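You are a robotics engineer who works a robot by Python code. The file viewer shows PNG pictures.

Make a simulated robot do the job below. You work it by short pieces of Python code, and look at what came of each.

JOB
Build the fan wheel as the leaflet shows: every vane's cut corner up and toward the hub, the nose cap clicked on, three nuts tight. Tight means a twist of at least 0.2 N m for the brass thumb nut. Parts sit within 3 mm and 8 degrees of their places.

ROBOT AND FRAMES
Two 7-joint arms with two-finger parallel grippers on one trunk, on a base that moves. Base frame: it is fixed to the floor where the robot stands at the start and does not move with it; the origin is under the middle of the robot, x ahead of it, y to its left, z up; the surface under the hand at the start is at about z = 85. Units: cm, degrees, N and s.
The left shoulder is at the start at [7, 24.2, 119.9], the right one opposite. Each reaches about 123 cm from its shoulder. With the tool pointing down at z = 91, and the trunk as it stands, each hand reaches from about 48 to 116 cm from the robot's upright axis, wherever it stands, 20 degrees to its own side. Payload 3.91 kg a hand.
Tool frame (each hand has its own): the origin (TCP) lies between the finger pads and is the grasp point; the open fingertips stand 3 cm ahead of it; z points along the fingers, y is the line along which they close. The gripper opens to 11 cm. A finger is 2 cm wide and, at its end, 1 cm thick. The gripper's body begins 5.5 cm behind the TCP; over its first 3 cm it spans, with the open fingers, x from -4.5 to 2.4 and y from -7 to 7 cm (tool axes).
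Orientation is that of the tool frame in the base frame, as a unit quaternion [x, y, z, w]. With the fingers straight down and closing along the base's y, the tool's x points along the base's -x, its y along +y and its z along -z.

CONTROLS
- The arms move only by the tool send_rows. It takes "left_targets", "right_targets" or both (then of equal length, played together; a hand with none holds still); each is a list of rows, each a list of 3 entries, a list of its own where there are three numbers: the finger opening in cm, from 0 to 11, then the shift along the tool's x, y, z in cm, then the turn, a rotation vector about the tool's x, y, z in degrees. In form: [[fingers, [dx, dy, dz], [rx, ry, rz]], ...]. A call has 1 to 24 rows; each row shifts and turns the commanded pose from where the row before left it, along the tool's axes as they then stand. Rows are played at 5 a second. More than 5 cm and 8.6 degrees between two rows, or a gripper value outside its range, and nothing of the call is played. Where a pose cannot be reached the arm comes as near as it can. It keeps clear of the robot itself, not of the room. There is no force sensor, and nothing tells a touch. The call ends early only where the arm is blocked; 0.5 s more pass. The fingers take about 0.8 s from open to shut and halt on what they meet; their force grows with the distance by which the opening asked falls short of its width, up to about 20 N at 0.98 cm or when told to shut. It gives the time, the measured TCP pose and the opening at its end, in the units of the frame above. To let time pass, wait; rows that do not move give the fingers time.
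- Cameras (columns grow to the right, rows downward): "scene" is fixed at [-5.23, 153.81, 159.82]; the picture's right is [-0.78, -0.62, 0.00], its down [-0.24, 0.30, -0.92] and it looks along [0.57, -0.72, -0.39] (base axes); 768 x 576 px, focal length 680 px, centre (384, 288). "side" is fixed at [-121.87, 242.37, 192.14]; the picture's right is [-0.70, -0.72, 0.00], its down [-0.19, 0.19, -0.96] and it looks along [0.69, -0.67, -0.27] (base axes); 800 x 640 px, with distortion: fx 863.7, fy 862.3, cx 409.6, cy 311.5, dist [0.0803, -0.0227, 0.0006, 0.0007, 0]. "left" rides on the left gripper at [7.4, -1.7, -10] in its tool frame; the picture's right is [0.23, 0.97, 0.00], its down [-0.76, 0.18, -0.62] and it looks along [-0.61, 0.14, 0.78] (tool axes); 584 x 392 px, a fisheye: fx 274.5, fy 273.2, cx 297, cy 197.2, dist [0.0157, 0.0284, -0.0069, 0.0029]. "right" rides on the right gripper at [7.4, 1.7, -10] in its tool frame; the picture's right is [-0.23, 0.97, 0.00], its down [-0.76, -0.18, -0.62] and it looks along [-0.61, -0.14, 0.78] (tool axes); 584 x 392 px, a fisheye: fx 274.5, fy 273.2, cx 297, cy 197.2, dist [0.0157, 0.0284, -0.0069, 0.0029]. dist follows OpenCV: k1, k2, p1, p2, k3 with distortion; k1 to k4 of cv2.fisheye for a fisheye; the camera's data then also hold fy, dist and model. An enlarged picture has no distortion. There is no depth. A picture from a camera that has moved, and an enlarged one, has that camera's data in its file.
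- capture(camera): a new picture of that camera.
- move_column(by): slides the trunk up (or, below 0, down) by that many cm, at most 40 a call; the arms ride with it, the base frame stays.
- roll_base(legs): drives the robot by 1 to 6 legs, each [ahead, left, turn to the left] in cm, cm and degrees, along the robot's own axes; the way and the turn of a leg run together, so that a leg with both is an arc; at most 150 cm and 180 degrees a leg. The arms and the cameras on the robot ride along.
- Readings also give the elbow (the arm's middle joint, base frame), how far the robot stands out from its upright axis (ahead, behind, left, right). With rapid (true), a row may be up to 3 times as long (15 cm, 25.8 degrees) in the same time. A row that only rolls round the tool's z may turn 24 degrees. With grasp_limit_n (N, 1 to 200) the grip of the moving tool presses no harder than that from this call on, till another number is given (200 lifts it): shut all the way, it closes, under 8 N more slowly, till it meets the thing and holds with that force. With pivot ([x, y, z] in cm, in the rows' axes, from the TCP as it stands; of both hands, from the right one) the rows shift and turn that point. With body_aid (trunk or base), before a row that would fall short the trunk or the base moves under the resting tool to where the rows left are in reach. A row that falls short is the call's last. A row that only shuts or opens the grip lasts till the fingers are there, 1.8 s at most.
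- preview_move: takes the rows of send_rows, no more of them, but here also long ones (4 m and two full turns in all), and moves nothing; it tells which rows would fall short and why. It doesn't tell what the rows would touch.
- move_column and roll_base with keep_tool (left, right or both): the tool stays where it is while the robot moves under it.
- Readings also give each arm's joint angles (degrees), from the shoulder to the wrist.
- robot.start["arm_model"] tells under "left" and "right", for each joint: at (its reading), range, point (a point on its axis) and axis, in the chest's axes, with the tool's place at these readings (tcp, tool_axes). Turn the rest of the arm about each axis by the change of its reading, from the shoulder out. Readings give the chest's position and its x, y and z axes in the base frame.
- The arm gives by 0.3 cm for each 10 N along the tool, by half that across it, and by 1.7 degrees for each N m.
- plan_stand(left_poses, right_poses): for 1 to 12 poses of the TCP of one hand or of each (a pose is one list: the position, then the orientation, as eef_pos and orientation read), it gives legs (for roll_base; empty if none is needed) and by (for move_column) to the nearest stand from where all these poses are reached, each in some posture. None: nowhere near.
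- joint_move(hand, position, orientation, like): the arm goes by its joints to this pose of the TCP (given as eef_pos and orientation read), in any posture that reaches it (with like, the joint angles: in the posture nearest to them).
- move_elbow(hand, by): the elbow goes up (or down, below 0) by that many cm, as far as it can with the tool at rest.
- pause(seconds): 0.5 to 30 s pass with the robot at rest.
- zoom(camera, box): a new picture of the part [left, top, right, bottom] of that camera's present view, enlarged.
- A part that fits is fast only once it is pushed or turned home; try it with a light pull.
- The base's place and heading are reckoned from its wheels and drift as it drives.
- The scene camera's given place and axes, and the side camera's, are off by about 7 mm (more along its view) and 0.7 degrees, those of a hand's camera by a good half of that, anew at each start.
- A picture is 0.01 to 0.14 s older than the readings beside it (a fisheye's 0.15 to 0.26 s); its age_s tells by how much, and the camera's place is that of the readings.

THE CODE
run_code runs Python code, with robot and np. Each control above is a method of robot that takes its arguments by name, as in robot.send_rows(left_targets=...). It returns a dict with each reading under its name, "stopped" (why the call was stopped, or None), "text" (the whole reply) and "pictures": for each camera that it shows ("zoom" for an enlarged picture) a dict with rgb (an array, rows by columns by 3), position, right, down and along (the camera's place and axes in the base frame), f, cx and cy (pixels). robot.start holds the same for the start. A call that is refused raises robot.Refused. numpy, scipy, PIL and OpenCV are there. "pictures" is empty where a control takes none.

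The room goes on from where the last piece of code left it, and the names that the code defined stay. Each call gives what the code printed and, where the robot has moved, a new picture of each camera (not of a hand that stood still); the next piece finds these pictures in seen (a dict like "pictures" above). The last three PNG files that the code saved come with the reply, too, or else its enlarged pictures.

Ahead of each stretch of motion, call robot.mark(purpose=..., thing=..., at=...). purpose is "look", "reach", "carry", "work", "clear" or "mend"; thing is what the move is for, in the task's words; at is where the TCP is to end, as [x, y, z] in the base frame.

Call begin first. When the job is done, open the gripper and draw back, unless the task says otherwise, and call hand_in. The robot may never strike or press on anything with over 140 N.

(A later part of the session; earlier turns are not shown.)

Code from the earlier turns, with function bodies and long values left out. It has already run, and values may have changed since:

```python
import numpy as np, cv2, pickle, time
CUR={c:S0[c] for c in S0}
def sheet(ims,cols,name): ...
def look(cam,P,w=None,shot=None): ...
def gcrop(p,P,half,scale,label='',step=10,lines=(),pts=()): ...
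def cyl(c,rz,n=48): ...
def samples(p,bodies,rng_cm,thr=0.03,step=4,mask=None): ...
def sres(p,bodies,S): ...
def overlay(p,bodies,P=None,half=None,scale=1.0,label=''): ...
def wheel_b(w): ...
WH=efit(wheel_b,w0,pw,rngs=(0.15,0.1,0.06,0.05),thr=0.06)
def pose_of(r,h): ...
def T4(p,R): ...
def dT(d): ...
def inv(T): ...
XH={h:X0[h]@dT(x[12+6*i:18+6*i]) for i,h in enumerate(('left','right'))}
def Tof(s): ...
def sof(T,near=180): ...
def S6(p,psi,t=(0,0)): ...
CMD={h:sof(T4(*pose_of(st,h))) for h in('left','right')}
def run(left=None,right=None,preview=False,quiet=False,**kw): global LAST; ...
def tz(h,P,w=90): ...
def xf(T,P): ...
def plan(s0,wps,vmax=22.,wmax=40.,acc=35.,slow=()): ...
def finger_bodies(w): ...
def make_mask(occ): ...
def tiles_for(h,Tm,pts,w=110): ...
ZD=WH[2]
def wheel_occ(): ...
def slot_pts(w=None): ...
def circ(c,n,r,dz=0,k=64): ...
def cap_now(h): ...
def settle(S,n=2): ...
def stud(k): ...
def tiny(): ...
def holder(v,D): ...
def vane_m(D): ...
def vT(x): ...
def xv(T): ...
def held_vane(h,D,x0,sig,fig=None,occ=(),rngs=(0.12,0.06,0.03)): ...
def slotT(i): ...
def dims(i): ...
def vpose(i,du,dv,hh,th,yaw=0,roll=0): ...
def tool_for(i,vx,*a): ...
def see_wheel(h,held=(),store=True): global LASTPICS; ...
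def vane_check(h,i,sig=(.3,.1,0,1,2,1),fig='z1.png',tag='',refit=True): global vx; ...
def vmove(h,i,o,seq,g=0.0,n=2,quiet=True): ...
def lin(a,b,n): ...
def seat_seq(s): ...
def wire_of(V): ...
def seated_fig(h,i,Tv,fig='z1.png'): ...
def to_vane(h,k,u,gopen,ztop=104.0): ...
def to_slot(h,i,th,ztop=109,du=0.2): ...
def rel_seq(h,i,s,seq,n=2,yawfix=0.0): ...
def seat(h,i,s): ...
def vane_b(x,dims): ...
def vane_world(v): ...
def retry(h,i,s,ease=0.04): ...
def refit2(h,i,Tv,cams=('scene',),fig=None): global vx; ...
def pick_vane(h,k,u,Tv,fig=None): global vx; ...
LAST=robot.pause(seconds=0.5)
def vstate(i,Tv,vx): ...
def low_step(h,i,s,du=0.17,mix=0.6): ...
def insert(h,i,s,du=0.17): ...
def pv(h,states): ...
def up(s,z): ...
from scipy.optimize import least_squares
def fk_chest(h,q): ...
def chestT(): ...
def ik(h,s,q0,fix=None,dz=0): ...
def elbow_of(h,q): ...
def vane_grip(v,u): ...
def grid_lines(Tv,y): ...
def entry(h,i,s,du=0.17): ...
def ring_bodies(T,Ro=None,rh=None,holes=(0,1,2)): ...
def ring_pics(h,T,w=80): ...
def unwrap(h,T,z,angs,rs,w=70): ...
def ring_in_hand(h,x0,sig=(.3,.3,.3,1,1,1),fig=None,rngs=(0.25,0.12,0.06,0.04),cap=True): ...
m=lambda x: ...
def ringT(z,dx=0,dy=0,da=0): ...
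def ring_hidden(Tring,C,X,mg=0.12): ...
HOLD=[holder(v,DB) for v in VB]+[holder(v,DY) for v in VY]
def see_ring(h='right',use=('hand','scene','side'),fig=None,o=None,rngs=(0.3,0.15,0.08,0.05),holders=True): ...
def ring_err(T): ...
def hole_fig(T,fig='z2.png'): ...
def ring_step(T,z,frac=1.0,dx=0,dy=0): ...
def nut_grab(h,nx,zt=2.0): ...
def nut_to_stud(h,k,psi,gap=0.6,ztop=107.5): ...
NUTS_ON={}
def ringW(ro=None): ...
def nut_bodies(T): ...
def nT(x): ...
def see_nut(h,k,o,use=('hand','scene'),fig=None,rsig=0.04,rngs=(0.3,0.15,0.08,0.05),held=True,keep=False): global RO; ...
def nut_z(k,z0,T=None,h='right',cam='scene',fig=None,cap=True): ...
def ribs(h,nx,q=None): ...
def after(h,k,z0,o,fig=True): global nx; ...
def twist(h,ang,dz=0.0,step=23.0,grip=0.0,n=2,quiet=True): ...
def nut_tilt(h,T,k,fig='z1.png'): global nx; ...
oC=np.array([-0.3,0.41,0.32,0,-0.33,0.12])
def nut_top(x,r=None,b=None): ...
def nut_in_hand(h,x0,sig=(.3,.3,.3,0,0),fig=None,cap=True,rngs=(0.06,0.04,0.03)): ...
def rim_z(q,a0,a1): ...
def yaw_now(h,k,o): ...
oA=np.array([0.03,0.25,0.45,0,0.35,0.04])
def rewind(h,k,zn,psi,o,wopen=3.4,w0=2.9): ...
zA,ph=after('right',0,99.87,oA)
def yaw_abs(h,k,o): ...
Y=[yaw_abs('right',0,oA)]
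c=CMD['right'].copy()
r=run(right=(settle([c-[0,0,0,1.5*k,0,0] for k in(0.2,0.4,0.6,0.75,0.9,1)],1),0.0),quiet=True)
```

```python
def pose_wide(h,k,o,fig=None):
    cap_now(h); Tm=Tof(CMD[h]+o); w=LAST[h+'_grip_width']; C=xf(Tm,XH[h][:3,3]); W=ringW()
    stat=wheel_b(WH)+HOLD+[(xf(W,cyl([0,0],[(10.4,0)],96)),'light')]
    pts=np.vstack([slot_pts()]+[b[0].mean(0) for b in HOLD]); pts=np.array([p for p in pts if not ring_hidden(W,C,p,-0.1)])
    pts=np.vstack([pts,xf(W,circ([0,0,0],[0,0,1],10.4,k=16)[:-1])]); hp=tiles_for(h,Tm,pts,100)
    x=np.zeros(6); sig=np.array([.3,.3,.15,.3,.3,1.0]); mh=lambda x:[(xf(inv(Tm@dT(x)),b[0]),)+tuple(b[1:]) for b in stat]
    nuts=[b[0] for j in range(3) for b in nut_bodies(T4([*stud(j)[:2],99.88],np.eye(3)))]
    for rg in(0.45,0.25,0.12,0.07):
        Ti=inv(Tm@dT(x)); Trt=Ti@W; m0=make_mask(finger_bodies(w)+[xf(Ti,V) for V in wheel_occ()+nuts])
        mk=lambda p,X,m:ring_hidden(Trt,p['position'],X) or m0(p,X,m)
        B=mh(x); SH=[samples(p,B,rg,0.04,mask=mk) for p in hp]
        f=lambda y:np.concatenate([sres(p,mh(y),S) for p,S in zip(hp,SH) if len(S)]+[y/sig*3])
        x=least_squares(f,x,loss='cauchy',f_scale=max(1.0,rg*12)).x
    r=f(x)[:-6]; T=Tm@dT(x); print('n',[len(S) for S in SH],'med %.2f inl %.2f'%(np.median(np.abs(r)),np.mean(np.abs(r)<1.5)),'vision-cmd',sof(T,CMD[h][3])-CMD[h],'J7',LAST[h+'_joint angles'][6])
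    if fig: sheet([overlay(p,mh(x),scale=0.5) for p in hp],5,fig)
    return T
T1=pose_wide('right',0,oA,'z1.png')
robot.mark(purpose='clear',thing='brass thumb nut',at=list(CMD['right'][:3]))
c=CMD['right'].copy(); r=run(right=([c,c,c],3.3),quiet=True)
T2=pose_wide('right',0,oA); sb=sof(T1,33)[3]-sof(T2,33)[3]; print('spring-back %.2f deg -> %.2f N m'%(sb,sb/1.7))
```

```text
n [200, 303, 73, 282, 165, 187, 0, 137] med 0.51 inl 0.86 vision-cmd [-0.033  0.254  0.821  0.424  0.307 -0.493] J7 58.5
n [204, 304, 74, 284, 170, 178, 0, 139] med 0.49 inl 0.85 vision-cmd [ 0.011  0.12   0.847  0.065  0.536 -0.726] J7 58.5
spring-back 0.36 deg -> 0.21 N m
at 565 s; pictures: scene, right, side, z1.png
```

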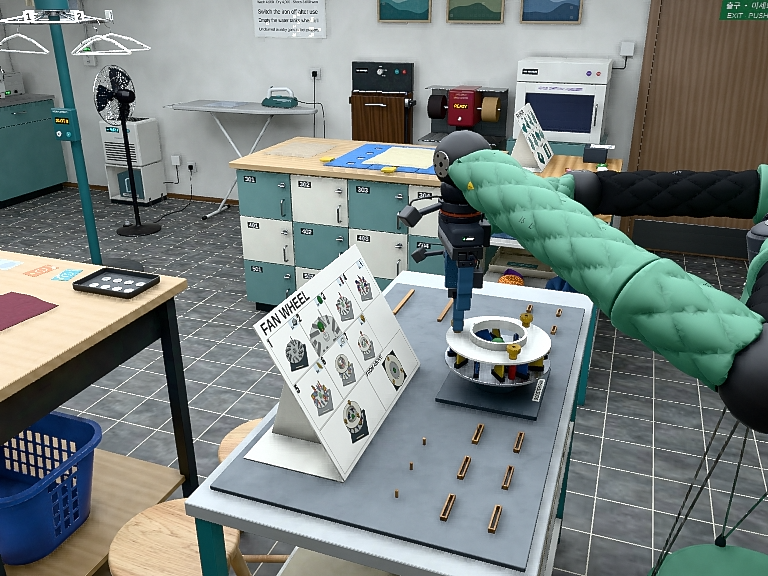

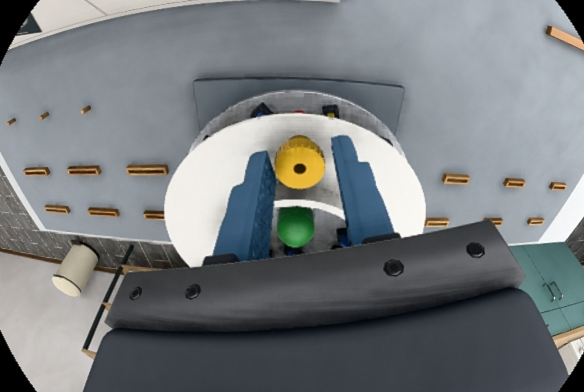

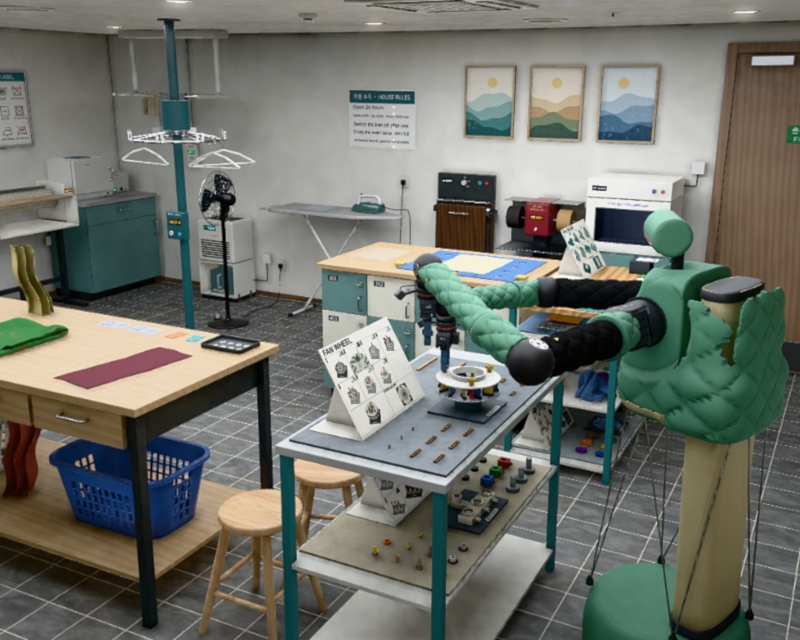

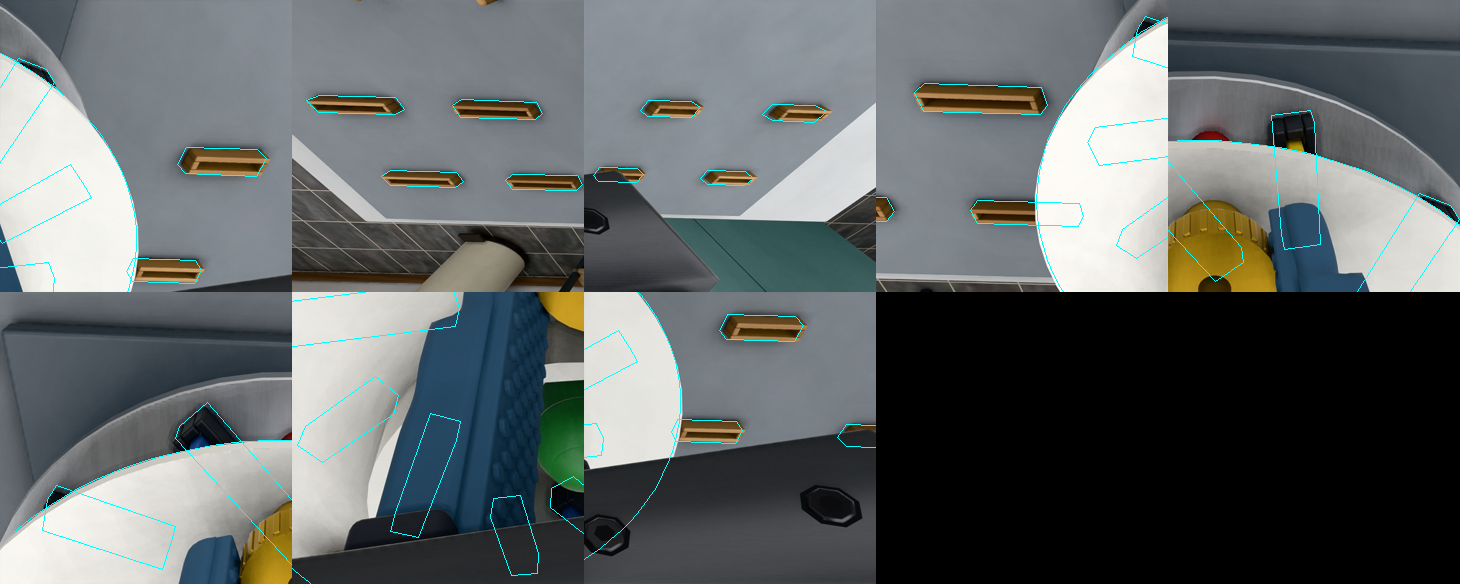

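```python
NUTS_ON[0]=99.88
c=CMD['right'].copy(); a=c.copy(); a[2]=110; tg=S6([62,22,117],33)
S=settle(plan(c,[(a,5),(tg,0)],slow=[(0,1.5,6)]),2); k0=next(i for i,s_ in enumerate(S) if s_[2]>103.5)+1; g=[3.3]*k0+[8.0]*(len(S)-k0)
r=run(right=(S,g),preview=True); assert 'every row' in r['text']
robot.mark(purpose='clear',thing='fan wheel',at=list(tg[:3]))
r=run(right=(S,g))
for c_ in('scene','side'): CUR[c_]=robot.capture(camera=c_)['pictures'][c_]
F=[None]
for k in range(3): nut_z(k,99.88,None,fig=F,cap=False)
P=np.r_[WH[:2],ZD+3.2]; q=look('scene',P,128); q2=look('side',P,134)
sheet([gcrop(q,P,330,1.3),gcrop(q2,P,215,2)],2,'z1.png')
cap_now('right'); cap_now('left'); ims=[]
for h,o in(('right',oA),('left',oC)):
    Pt=xf(inv(Tof(CMD[h]+o)),P); ims.append(gcrop(tz(h,Pt,190),Pt,290,1.45))
sheet(ims,2,'z2.png')
```

```text
13 rows: every row is in reach
13 rows
right meas [ 62.18   21.66  117.28   33.102   0.208  -0.297] -cmd [ 0.18  -0.34   0.28   0.102  0.208 -0.297] w 8.03 J [97.1, 8.1, -79.1, 100.3, -81.5, 99.9, 60.5] elbow [60.79, -28.33, 127.5]
t 568.0 stopped None chest [0.85, 0.72, 119.89]
 nut top z 99.863 side -0.005  gap to ring -0.017  n 69
 nut top z 99.883 side 0.019  gap to ring 0.003  n 75
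 nut top z 99.839 side 0.029  gap to ring -0.041  n 53
at 568 s; pictures: scene, right, side, z1.png, z2.png
```

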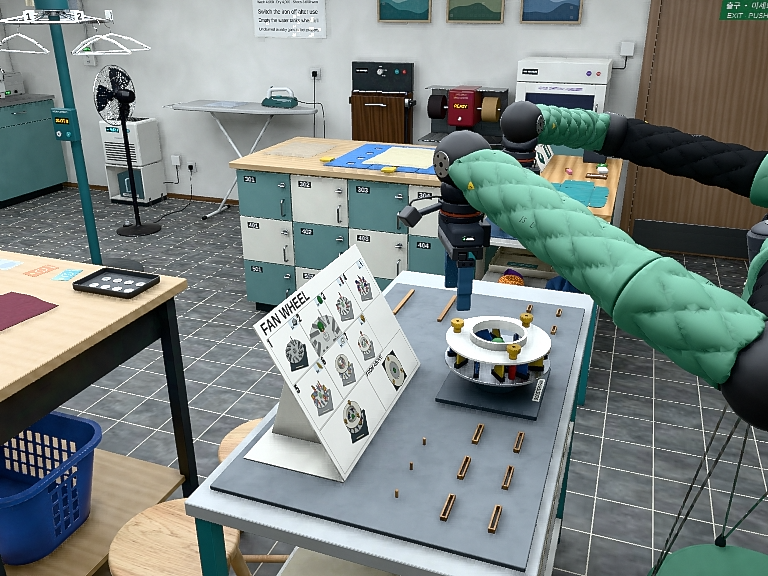

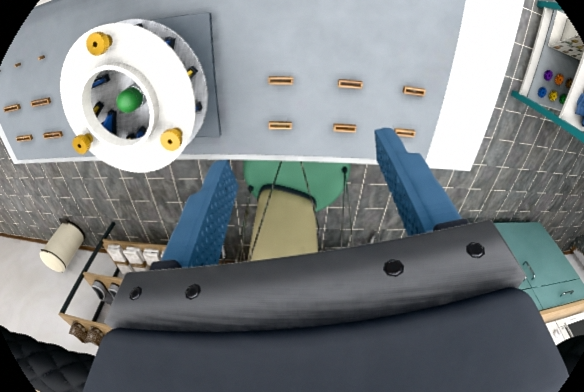

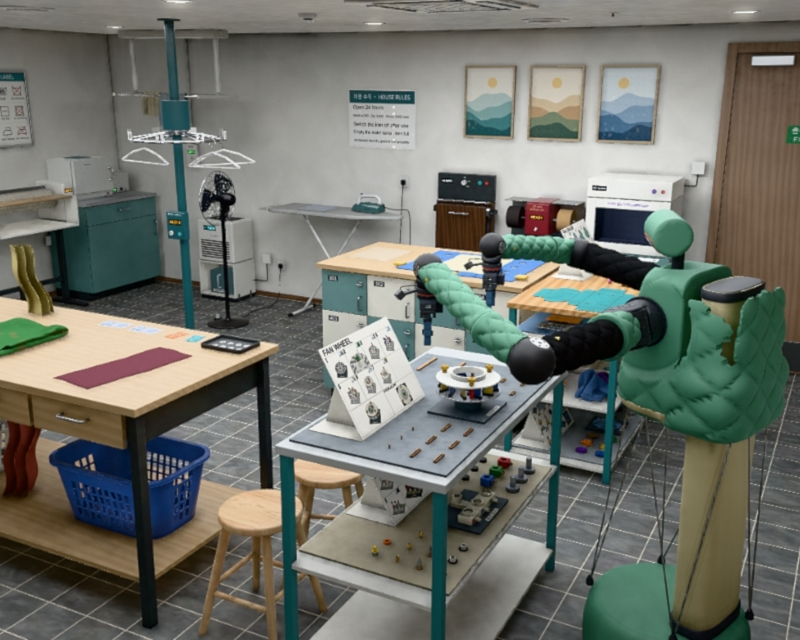

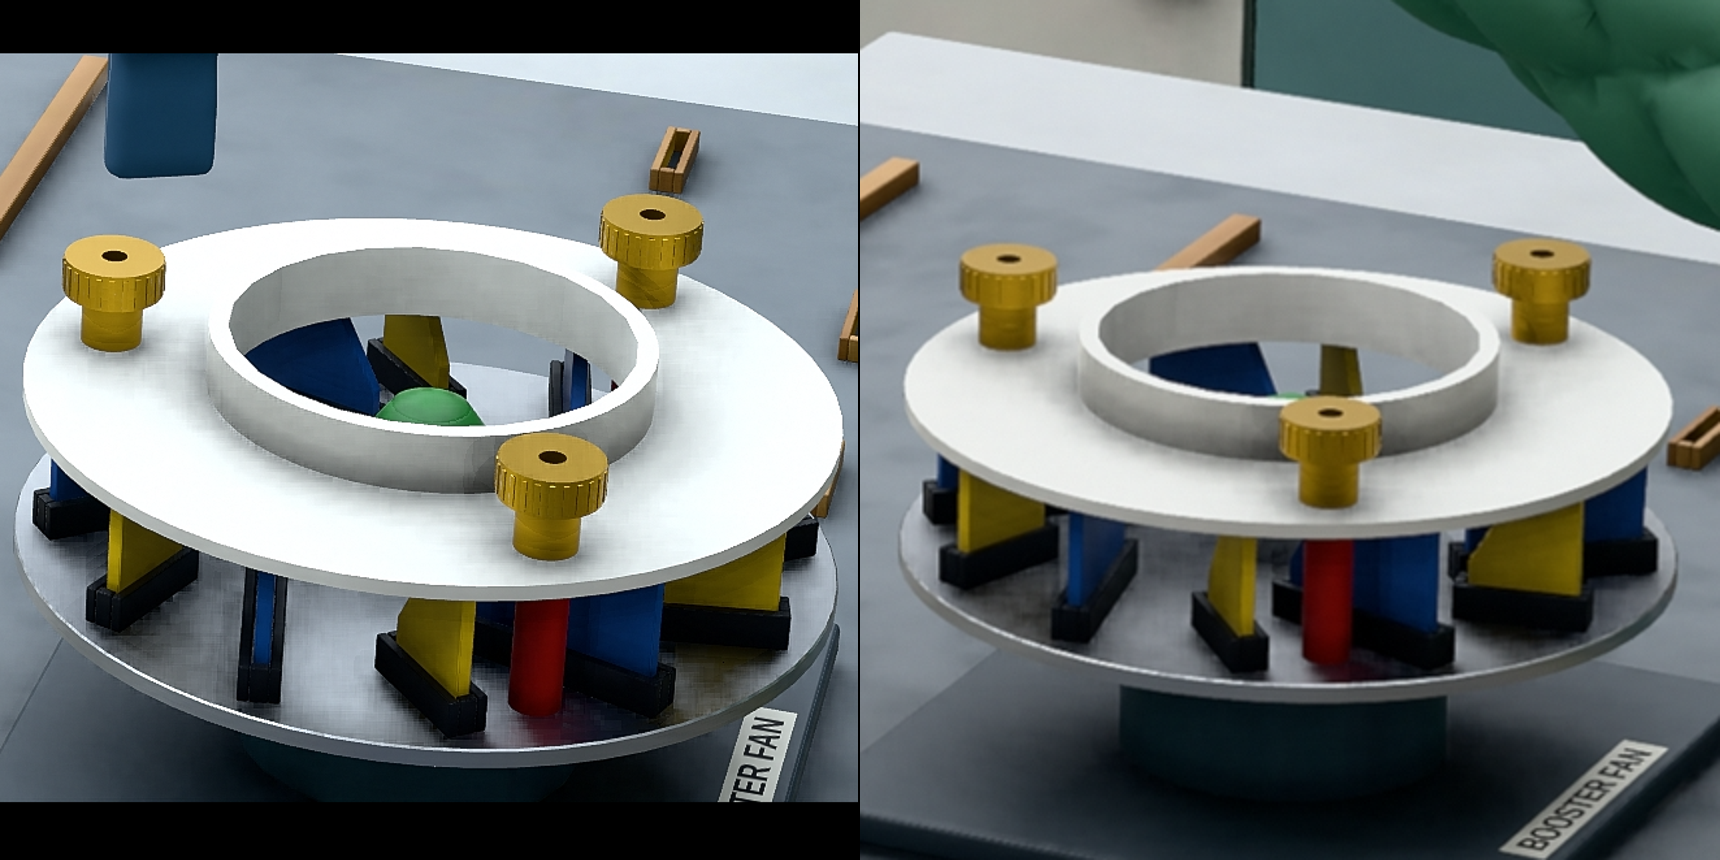

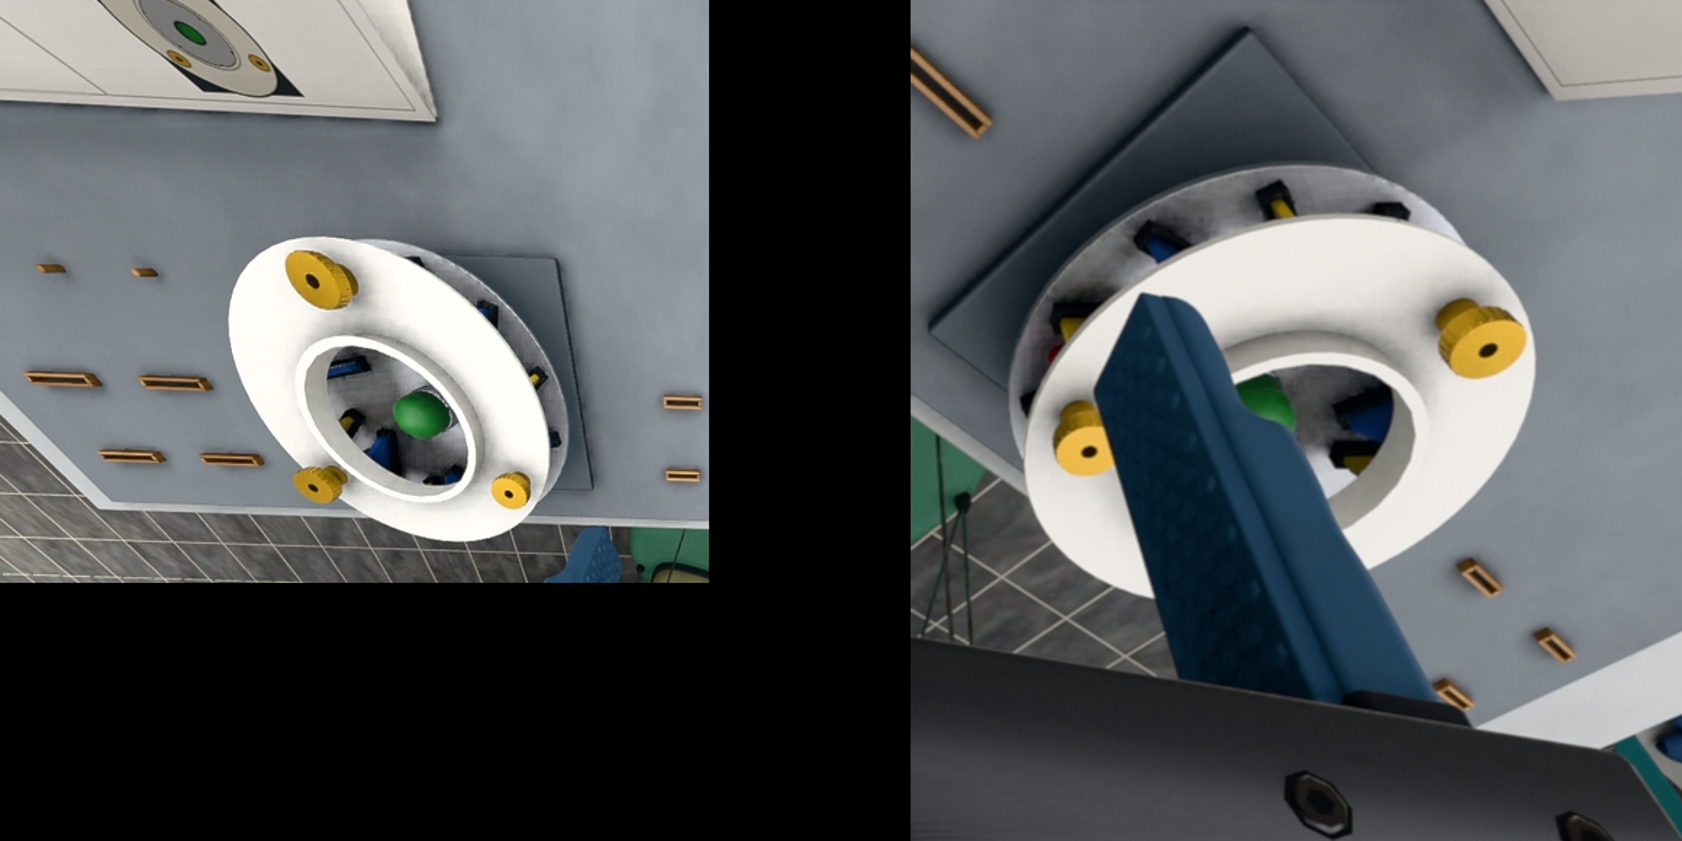

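Request:
hand_in()

```text
Handed in.
```

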